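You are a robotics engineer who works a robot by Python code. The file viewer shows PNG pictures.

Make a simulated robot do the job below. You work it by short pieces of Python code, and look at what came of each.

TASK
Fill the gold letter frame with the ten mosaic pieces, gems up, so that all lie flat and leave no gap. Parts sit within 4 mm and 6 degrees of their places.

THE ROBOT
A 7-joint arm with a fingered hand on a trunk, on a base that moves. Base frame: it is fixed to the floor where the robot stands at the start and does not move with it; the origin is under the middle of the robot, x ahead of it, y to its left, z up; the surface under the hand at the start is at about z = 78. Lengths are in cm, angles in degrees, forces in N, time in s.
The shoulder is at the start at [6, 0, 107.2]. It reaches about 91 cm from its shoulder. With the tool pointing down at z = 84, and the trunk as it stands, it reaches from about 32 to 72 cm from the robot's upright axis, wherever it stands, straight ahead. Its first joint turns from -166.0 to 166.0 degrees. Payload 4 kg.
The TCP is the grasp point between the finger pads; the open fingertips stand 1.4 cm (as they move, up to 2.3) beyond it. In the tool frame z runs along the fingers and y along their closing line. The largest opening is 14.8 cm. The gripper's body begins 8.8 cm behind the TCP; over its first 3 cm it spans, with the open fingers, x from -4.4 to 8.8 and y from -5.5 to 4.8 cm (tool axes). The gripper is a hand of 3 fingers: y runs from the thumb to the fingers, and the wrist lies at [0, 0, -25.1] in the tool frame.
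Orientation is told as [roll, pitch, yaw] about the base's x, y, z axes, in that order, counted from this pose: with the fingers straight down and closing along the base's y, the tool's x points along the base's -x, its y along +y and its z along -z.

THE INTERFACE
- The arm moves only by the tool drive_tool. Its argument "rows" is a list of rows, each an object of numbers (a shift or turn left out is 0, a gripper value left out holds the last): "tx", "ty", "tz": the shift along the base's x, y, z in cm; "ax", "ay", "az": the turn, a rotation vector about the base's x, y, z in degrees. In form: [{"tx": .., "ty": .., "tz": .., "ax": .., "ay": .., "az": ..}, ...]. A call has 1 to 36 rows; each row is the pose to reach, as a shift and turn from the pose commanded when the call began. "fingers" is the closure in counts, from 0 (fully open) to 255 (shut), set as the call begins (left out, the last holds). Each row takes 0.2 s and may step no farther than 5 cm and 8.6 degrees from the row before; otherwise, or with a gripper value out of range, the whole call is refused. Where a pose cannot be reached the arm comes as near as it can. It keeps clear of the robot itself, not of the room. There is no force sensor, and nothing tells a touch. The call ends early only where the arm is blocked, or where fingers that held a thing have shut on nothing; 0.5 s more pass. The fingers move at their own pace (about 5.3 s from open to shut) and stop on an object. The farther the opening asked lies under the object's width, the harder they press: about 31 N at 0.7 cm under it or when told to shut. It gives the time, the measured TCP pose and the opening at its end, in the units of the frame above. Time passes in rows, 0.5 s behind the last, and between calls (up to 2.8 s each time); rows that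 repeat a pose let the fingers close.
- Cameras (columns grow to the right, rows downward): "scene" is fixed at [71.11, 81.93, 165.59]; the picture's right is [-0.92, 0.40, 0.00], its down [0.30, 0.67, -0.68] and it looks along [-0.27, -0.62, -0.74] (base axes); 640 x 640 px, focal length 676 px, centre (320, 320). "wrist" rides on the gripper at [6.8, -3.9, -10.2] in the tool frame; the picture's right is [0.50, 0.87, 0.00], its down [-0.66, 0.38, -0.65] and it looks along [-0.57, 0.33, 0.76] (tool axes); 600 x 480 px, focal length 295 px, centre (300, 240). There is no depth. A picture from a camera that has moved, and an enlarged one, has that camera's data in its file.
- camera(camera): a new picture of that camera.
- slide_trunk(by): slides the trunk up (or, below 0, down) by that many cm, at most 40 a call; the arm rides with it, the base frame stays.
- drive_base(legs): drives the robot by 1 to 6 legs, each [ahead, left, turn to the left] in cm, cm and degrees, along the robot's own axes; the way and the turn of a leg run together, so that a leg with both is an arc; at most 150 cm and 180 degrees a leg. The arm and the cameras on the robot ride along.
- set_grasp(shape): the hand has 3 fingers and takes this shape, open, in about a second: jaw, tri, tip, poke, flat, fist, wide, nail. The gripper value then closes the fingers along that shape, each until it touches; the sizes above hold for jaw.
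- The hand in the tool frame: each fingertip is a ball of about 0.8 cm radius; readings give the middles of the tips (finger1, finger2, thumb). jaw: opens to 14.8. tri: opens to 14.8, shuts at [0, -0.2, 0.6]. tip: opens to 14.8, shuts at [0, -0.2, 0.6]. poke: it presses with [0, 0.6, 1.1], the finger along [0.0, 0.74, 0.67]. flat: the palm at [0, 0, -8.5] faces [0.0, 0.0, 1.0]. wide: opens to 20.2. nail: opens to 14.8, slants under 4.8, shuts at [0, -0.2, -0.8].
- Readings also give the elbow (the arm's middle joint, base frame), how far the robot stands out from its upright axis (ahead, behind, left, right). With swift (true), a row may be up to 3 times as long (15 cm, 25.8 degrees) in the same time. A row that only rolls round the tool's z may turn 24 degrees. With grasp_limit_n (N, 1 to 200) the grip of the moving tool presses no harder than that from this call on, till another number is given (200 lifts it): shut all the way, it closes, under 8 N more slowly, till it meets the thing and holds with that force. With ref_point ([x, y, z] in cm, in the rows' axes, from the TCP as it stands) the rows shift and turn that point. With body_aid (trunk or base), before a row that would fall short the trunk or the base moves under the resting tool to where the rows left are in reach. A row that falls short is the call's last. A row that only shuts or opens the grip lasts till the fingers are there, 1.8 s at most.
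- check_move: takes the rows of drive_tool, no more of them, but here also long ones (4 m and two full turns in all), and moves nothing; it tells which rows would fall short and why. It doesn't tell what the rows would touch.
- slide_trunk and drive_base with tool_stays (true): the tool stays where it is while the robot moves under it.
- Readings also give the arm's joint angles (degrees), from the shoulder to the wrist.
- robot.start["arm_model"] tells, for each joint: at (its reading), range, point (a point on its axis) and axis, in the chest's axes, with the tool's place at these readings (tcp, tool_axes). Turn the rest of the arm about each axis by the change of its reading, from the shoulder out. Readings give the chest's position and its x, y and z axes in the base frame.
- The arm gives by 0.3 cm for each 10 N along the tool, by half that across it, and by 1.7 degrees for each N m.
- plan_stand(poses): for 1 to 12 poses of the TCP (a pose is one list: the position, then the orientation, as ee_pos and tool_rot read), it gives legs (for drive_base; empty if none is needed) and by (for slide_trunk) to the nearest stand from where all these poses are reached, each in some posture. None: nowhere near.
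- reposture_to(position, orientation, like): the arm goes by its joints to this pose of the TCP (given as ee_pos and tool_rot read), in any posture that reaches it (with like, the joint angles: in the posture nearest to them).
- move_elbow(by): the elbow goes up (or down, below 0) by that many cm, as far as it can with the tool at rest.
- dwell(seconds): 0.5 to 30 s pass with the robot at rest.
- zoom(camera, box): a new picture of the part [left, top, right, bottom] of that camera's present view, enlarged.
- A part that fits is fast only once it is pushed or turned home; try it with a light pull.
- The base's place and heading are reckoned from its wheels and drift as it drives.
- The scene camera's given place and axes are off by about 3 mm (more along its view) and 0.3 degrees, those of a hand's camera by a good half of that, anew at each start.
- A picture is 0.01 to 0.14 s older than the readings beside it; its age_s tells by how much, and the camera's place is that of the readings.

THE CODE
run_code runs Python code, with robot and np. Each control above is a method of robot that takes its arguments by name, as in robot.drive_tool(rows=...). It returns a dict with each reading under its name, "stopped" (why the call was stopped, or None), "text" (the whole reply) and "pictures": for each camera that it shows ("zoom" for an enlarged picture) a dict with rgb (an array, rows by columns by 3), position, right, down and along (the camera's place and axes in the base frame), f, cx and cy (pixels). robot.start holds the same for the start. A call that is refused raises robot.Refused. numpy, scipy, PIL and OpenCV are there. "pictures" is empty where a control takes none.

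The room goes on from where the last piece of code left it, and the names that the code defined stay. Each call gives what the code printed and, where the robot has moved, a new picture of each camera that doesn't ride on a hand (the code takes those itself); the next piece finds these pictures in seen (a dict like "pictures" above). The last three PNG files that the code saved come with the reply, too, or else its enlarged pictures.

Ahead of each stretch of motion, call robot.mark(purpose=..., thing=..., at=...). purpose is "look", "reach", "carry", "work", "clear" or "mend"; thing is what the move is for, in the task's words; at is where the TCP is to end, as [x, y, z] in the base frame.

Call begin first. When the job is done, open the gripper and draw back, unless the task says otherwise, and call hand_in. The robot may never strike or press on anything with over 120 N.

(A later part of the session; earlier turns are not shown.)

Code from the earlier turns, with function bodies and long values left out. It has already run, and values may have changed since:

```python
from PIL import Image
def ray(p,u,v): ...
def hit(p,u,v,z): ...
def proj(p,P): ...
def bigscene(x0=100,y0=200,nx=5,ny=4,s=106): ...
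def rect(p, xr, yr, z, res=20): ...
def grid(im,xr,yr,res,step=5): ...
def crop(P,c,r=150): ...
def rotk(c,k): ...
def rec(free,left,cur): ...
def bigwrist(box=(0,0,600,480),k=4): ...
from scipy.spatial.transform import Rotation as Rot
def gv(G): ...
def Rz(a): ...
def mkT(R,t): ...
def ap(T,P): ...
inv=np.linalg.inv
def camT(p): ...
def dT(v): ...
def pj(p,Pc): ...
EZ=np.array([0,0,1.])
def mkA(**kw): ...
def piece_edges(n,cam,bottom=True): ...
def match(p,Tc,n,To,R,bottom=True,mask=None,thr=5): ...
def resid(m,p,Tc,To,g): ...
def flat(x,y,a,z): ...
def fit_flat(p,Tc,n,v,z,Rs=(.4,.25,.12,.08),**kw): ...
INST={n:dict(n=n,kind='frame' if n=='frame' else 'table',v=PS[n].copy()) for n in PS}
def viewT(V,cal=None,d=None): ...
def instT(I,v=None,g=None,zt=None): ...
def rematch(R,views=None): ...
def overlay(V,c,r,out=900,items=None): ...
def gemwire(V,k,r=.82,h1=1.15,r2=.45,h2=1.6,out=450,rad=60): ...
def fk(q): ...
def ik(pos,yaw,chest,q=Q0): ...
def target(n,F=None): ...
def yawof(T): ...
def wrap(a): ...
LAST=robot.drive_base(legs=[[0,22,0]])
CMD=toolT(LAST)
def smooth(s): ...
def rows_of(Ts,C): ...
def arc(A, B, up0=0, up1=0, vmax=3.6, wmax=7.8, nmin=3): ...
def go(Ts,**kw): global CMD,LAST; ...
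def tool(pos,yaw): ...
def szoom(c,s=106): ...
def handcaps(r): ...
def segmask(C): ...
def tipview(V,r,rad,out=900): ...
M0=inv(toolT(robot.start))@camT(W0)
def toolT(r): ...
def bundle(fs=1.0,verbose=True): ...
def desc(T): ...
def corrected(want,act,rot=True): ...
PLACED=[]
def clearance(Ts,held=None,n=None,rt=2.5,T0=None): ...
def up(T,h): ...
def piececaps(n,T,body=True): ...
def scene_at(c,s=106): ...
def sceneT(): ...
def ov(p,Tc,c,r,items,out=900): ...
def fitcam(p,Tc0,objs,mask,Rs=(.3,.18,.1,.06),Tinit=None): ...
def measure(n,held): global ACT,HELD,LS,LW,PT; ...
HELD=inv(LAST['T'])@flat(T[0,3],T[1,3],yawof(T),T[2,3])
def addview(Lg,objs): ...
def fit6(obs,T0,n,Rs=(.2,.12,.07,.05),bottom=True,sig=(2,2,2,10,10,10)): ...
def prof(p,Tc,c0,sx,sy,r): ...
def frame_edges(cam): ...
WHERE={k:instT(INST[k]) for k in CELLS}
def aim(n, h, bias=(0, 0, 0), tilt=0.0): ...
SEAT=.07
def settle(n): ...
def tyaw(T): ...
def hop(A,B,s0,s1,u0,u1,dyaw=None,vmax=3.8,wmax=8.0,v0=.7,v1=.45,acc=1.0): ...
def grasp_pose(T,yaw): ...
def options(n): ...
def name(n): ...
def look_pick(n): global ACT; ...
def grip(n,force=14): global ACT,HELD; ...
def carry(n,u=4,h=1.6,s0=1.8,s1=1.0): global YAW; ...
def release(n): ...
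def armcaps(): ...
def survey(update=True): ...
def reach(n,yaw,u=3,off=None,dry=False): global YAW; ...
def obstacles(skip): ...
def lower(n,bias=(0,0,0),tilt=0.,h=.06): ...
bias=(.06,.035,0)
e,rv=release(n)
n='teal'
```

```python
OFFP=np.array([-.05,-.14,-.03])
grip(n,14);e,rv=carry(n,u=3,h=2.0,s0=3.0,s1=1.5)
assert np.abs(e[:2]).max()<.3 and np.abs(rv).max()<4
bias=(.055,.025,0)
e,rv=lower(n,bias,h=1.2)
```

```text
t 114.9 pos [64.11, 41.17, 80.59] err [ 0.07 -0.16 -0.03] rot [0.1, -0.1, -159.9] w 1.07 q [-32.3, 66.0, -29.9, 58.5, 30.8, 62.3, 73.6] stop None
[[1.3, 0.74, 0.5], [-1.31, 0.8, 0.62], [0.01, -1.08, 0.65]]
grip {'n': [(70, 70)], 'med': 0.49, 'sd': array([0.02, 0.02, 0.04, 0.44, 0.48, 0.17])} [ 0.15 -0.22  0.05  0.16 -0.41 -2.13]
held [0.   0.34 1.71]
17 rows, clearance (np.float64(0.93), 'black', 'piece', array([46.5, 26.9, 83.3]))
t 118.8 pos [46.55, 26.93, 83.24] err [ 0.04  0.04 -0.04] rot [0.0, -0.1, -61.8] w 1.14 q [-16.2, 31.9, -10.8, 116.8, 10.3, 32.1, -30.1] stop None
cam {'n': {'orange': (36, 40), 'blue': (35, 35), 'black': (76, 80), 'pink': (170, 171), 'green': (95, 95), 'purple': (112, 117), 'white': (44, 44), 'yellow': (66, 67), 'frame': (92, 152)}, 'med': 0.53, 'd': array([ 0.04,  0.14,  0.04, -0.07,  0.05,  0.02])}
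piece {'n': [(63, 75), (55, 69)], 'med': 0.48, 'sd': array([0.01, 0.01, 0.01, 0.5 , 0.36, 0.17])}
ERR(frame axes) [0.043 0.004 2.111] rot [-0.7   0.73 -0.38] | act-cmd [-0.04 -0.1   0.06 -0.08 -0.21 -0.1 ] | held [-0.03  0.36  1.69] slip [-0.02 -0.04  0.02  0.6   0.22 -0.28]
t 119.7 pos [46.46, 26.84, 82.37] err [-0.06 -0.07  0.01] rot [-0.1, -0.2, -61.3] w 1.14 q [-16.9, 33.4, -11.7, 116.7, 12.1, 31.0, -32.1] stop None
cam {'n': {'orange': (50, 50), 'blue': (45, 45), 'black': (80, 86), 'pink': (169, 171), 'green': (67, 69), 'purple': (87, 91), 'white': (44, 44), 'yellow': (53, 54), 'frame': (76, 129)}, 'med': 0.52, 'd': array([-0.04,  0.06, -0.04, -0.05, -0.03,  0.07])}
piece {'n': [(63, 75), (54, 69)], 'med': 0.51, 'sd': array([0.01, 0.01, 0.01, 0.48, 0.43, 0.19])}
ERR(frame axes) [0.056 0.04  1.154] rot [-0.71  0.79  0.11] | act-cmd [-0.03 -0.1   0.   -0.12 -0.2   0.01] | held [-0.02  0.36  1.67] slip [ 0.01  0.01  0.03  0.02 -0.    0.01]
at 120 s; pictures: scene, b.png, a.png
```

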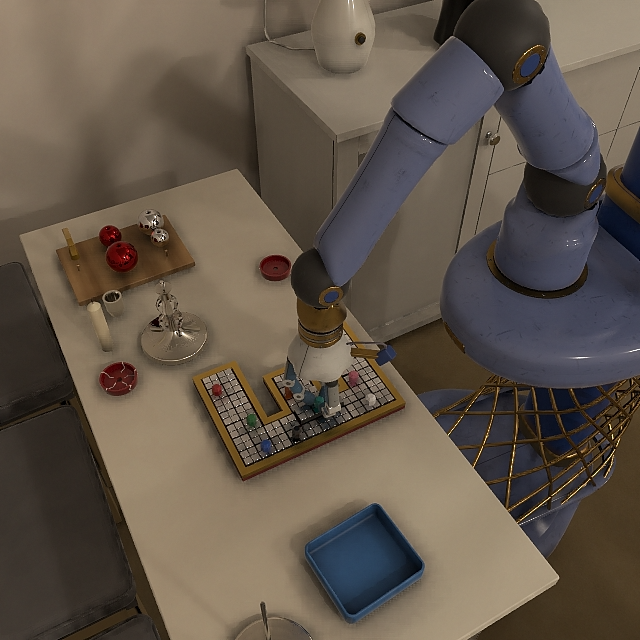

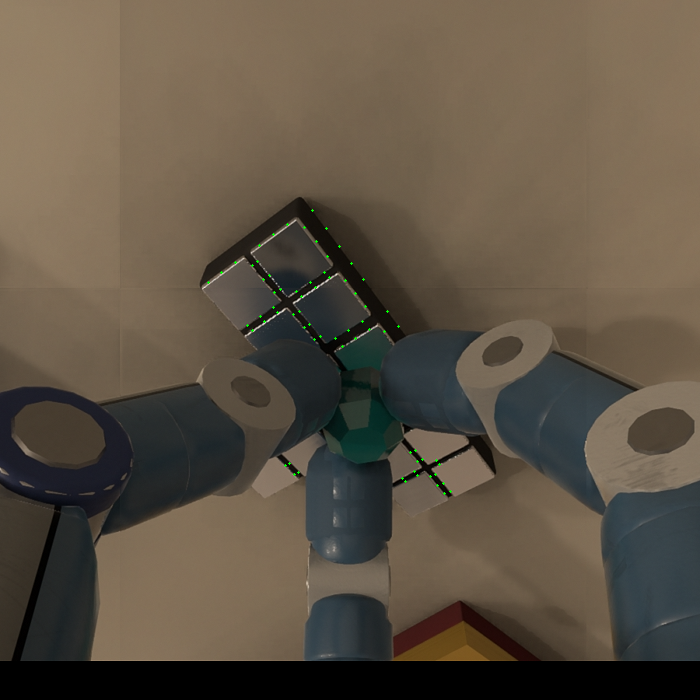

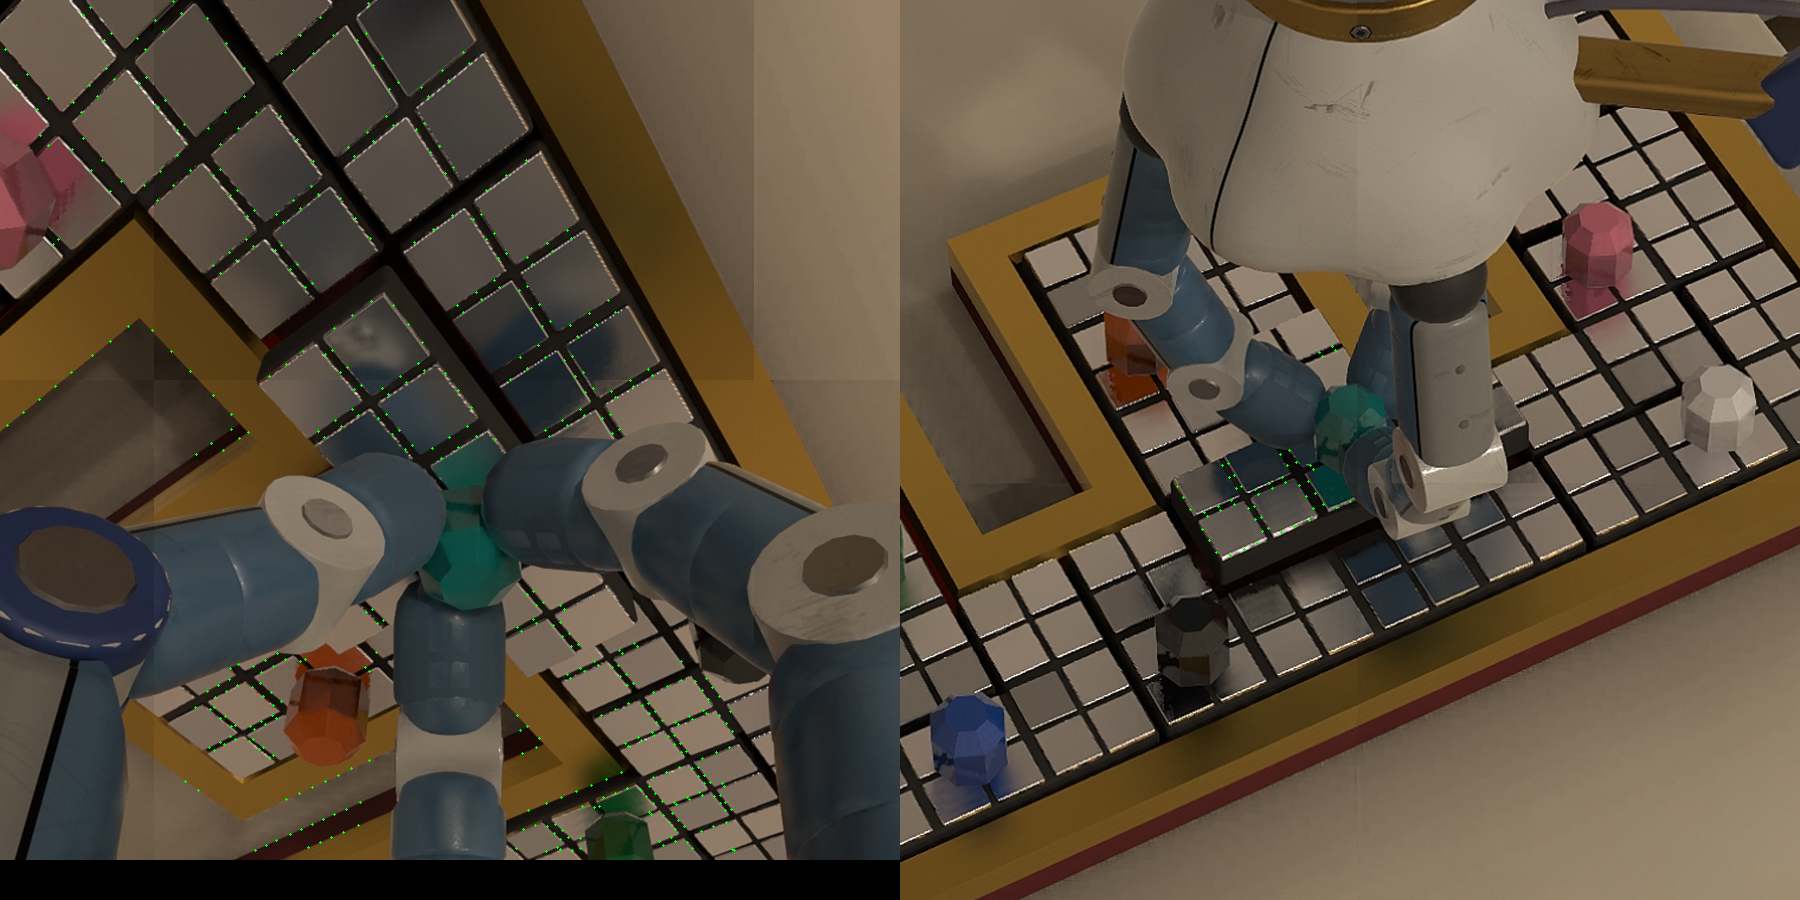

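```python
e,rv=lower(n,(.05,.02,0))
assert e[2]<.16 and np.abs(rv).max()<2
OPEN=192
e,rv=release(n)
assert e[2]<.12 and np.abs(rv).max()<1.3
B=tool([41,21,100],tyaw(CMD))
Ts=hop(CMD,B,3.5,0,5,-5,v0=.5,acc=.65);c=clearance(Ts,rt=2.55);print(len(Ts),c);assert c[0]>.1
robot.mark(purpose='clear',thing='gold letter frame',at=[41,21,100])
go(Ts)
S,it=survey()
xr=(32,66);yr=(8,35)
Image.fromarray(rect(dict(S,position=sceneT()[:3,3],right=sceneT()[:3,0],down=sceneT()[:3,1],along=sceneT()[:3,2]),xr,yr,79.6,32)).save('b.png')
Image.fromarray(S['rgb']).save('a.png')
W=bigwrist((0,0,600,320),6);r=dict(LAST);r['T']=camT(W)@inv(M0);objs=dict(WHERE);F=objs['frame']=instT(INST['frame'])
Tc,ms,info=fitcam(W,camT(W),objs,segmask(handcaps(r)));print(info)
for k in PLACED:
    gems=[c for j in PLACED if j!=k for c in piececaps(j,WHERE[j],False)]
    T,_,info=fit6([(W,Tc,segmask(handcaps(r)+gems)),(S,sceneT(),segmask(armcaps()+gems))],WHERE[k],k,Rs=(.1,.06),bottom=False);E=target(k)
    print(k,(F[:3,:3].T@(T[:3,3]-E[:3,3])-SEAT*EZ).round(2),np.degrees(Rot.from_matrix(T[:3,:3]@E[:3,:3].T).as_rotvec()).round(1),info['n'])
```

```text
t 121.0 pos [46.41, 26.84, 81.33] err [-0.11 -0.05  0.06] rot [-0.1, -0.2, -61.3] w 1.14 q [-16.3, 34.9, -11.1, 116.8, 12.5, 29.4, -32.5] stop None
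cam {'n': {'orange': (78, 81), 'blue': (35, 36), 'black': (97, 98), 'pink': (170, 171), 'green': (34, 35), 'purple': (65, 76), 'white': (44, 44), 'yellow': (45, 46), 'frame': (55, 104)}, 'med': 0.54, 'd': array([-0.04,  0.03,  0.11, -0.01,  0.03,  0.04])}
piece {'n': [(63, 69), (57, 65)], 'med': 0.41, 'sd': array([0.01, 0.01, 0.01, 0.44, 0.32, 0.15])}
ERR(frame axes) [ 0.05  -0.046  0.072] rot [-0.52 -0.13  0.45] | act-cmd [-0.05 -0.16  0.01 -0.11 -0.19  0.12] | held [-0.03  0.38  1.67] slip [-0.   -0.02 -0.01 -0.93 -0.11  0.33]
open clearance (np.float64(1.1), 'orange', 'hand', array([46.5, 26.9, 81.3]))
t 122.5 pos [46.41, 26.85, 81.36] err [-0.11 -0.04  0.09] rot [-0.1, -0.2, -61.3] w 3.82 q [-16.3, 34.8, -11.1, 116.8, 12.5, 29.4, -32.5] stop None
cam {'n': {'orange': (135, 137), 'blue': (51, 60), 'black': (95, 97), 'pink': (169, 171), 'green': (48, 49), 'purple': (70, 76), 'white': (44, 44), 'yellow': (45, 46), 'frame': (47, 98)}, 'med': 0.54, 'd': array([-0.05,  0.03,  0.11, -0.02,  0.02,  0.05])}
piece {'n': [(132, 133), (83, 90)], 'med': 0.46, 'sd': array([0.  , 0.  , 0.01, 0.21, 0.21, 0.1 ])}
ERR(frame axes) [ 0.041 -0.037  0.069] rot [ 0.05 -0.04  0.32] | act-cmd [-0.06 -0.15  0.05 -0.08 -0.21  0.12] | held [-0.03  0.37  1.71] slip [-0.01  0.01 -0.04  0.1  -0.57 -0.13]
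13 (np.float64(0.51), 'teal', 'hand', array([46.5, 26.9, 82.1]))
t 125.3 pos [41.05, 20.96, 99.98] err [ 0.05 -0.04 -0.02] rot [0.0, -0.2, -61.3] w 3.79 q [-15.4, 4.8, -17.6, 120.1, 1.5, 55.2, -31.8] stop None
frame moved [-0.    -0.002  0.005] 367 0.0019
yellow off [-0.015 -0.081] -0.01 moved [-0.003 -0.002] (95, 95) 0.0064
purple off [-0.011 -0.153] -0.25 moved [ 0. -0.] (125, 125) 0.0065
pink off [0.081 0.013] 0.07 moved [-0.006  0.002] (176, 176) 0.0056
red off [ 0.074 -0.072] -0.08 moved [-0.  0.] (222, 222) 0.0068
white off [-0.005  0.055] 0.26 moved [-0.001 -0.   ] (137, 137) 0.0071
green off [0.082 0.008] -0.01 moved [-0.  0.] (170, 170) 0.0053
blue off [0.079 0.041] 0.05 moved [-0. -0.] (185, 185) 0.0067
orange off [ 0.04 -0.04] -0.62 moved [-0.003 -0.002] (179, 179) 0.0062
black off [0.038 0.041] -0.13 moved [-0.003 -0.005] (173, 174) 0.0075
teal off [ 0.039 -0.037] 0.26 moved [-0.003 -0.   ] (131, 131) 0.0069
{'n': {'orange': (178, 178), 'blue': (64, 80), 'black': (162, 162), 'pink': (155, 155), 'red': (175, 178), 'teal': (120, 120), 'purple': (124, 124), 'white': (66, 66), 'yellow': (94, 94), 'frame': (209, 304)}, 'med': 0.39, 'd': array([-0.03,  0.08,  0.09, -0.05,  0.02,  0.  ])}
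yellow [-0.01 -0.08  0.  ] [-0.1 -0.1  0. ] [(93, 93), (95, 95)]
purple [-0.01 -0.15  0.  ] [ 0.  -0.  -0.3] [(124, 124), (125, 125)]
pink [0.08 0.01 0.  ] [-0.  -0.   0.1] [(155, 155), (176, 176)]
red [ 0.07 -0.08 -0.  ] [-0.  -0.  -0.1] [(175, 178), (222, 222)]
white [-0.    0.06 -0.  ] [-0.4 -0.1  0.2] [(66, 66), (137, 137)]
green [ 0.05 -0.11 -0.18] [-0.2  0.   0. ] [(170, 170)]
blue [ 0.08  0.04 -0.  ] [-0.2  0.   0. ] [(58, 73), (185, 185)]
orange [ 0.04 -0.04 -0.  ] [-0.   0.  -0.6] [(178, 178), (179, 179)]
black [ 0.04  0.04 -0.  ] [-0.2 -0.  -0.1] [(162, 162), (173, 174)]
teal [ 0.04 -0.04 -0.  ] [-0.1  0.   0.3] [(120, 120), (131, 131)]
at 125 s; pictures: scene, b.png, a.png
```

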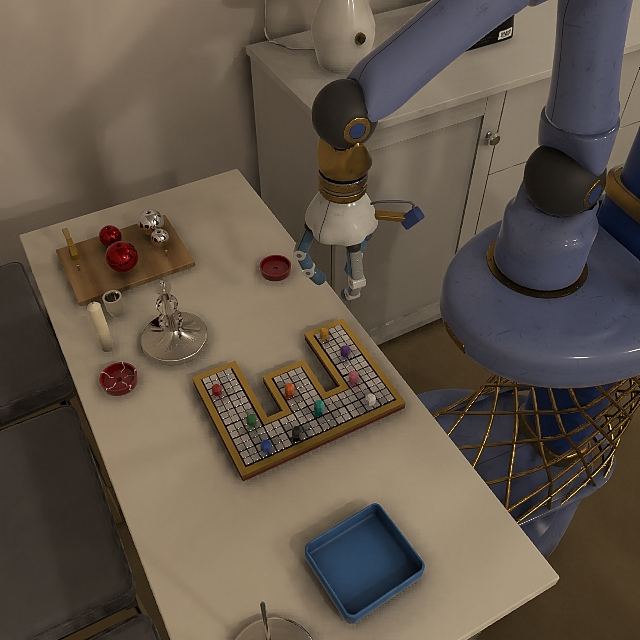

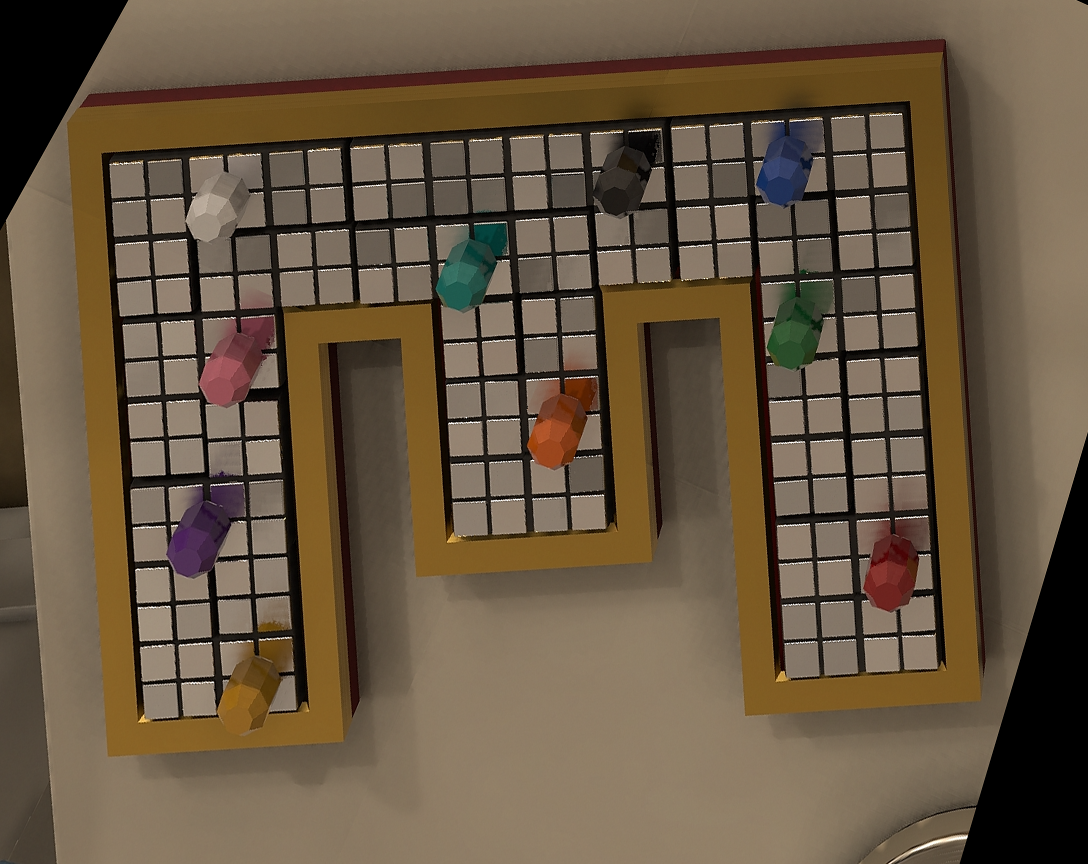

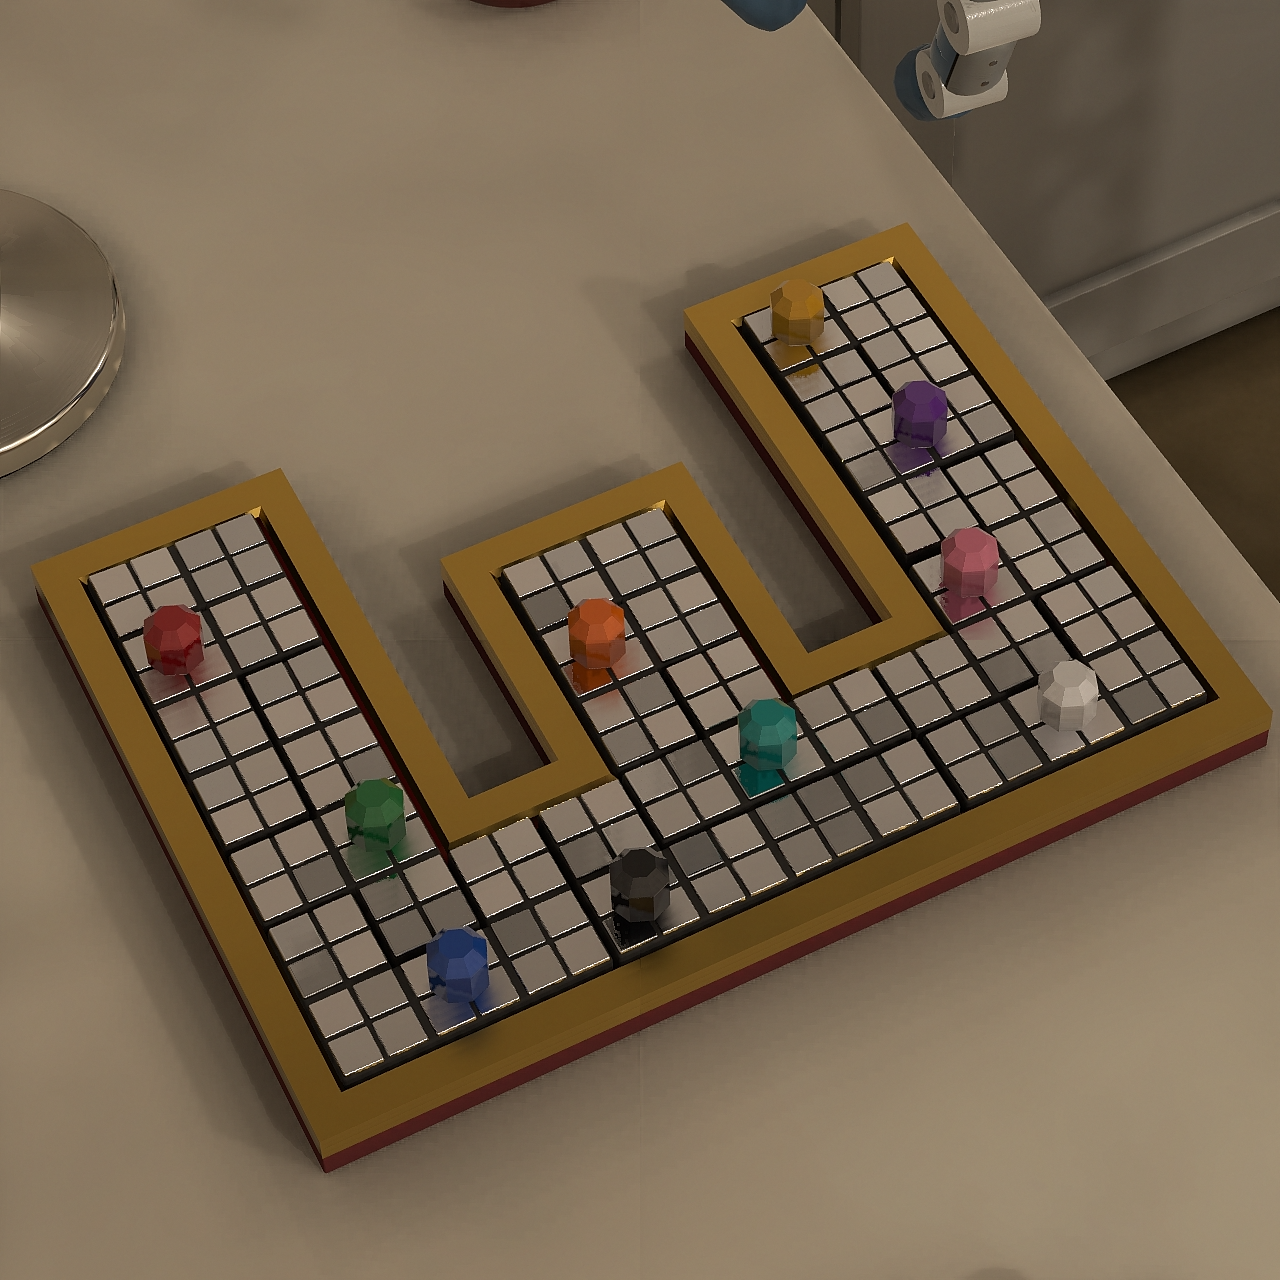

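Request:
hand_in()

```text
Handed in.
```

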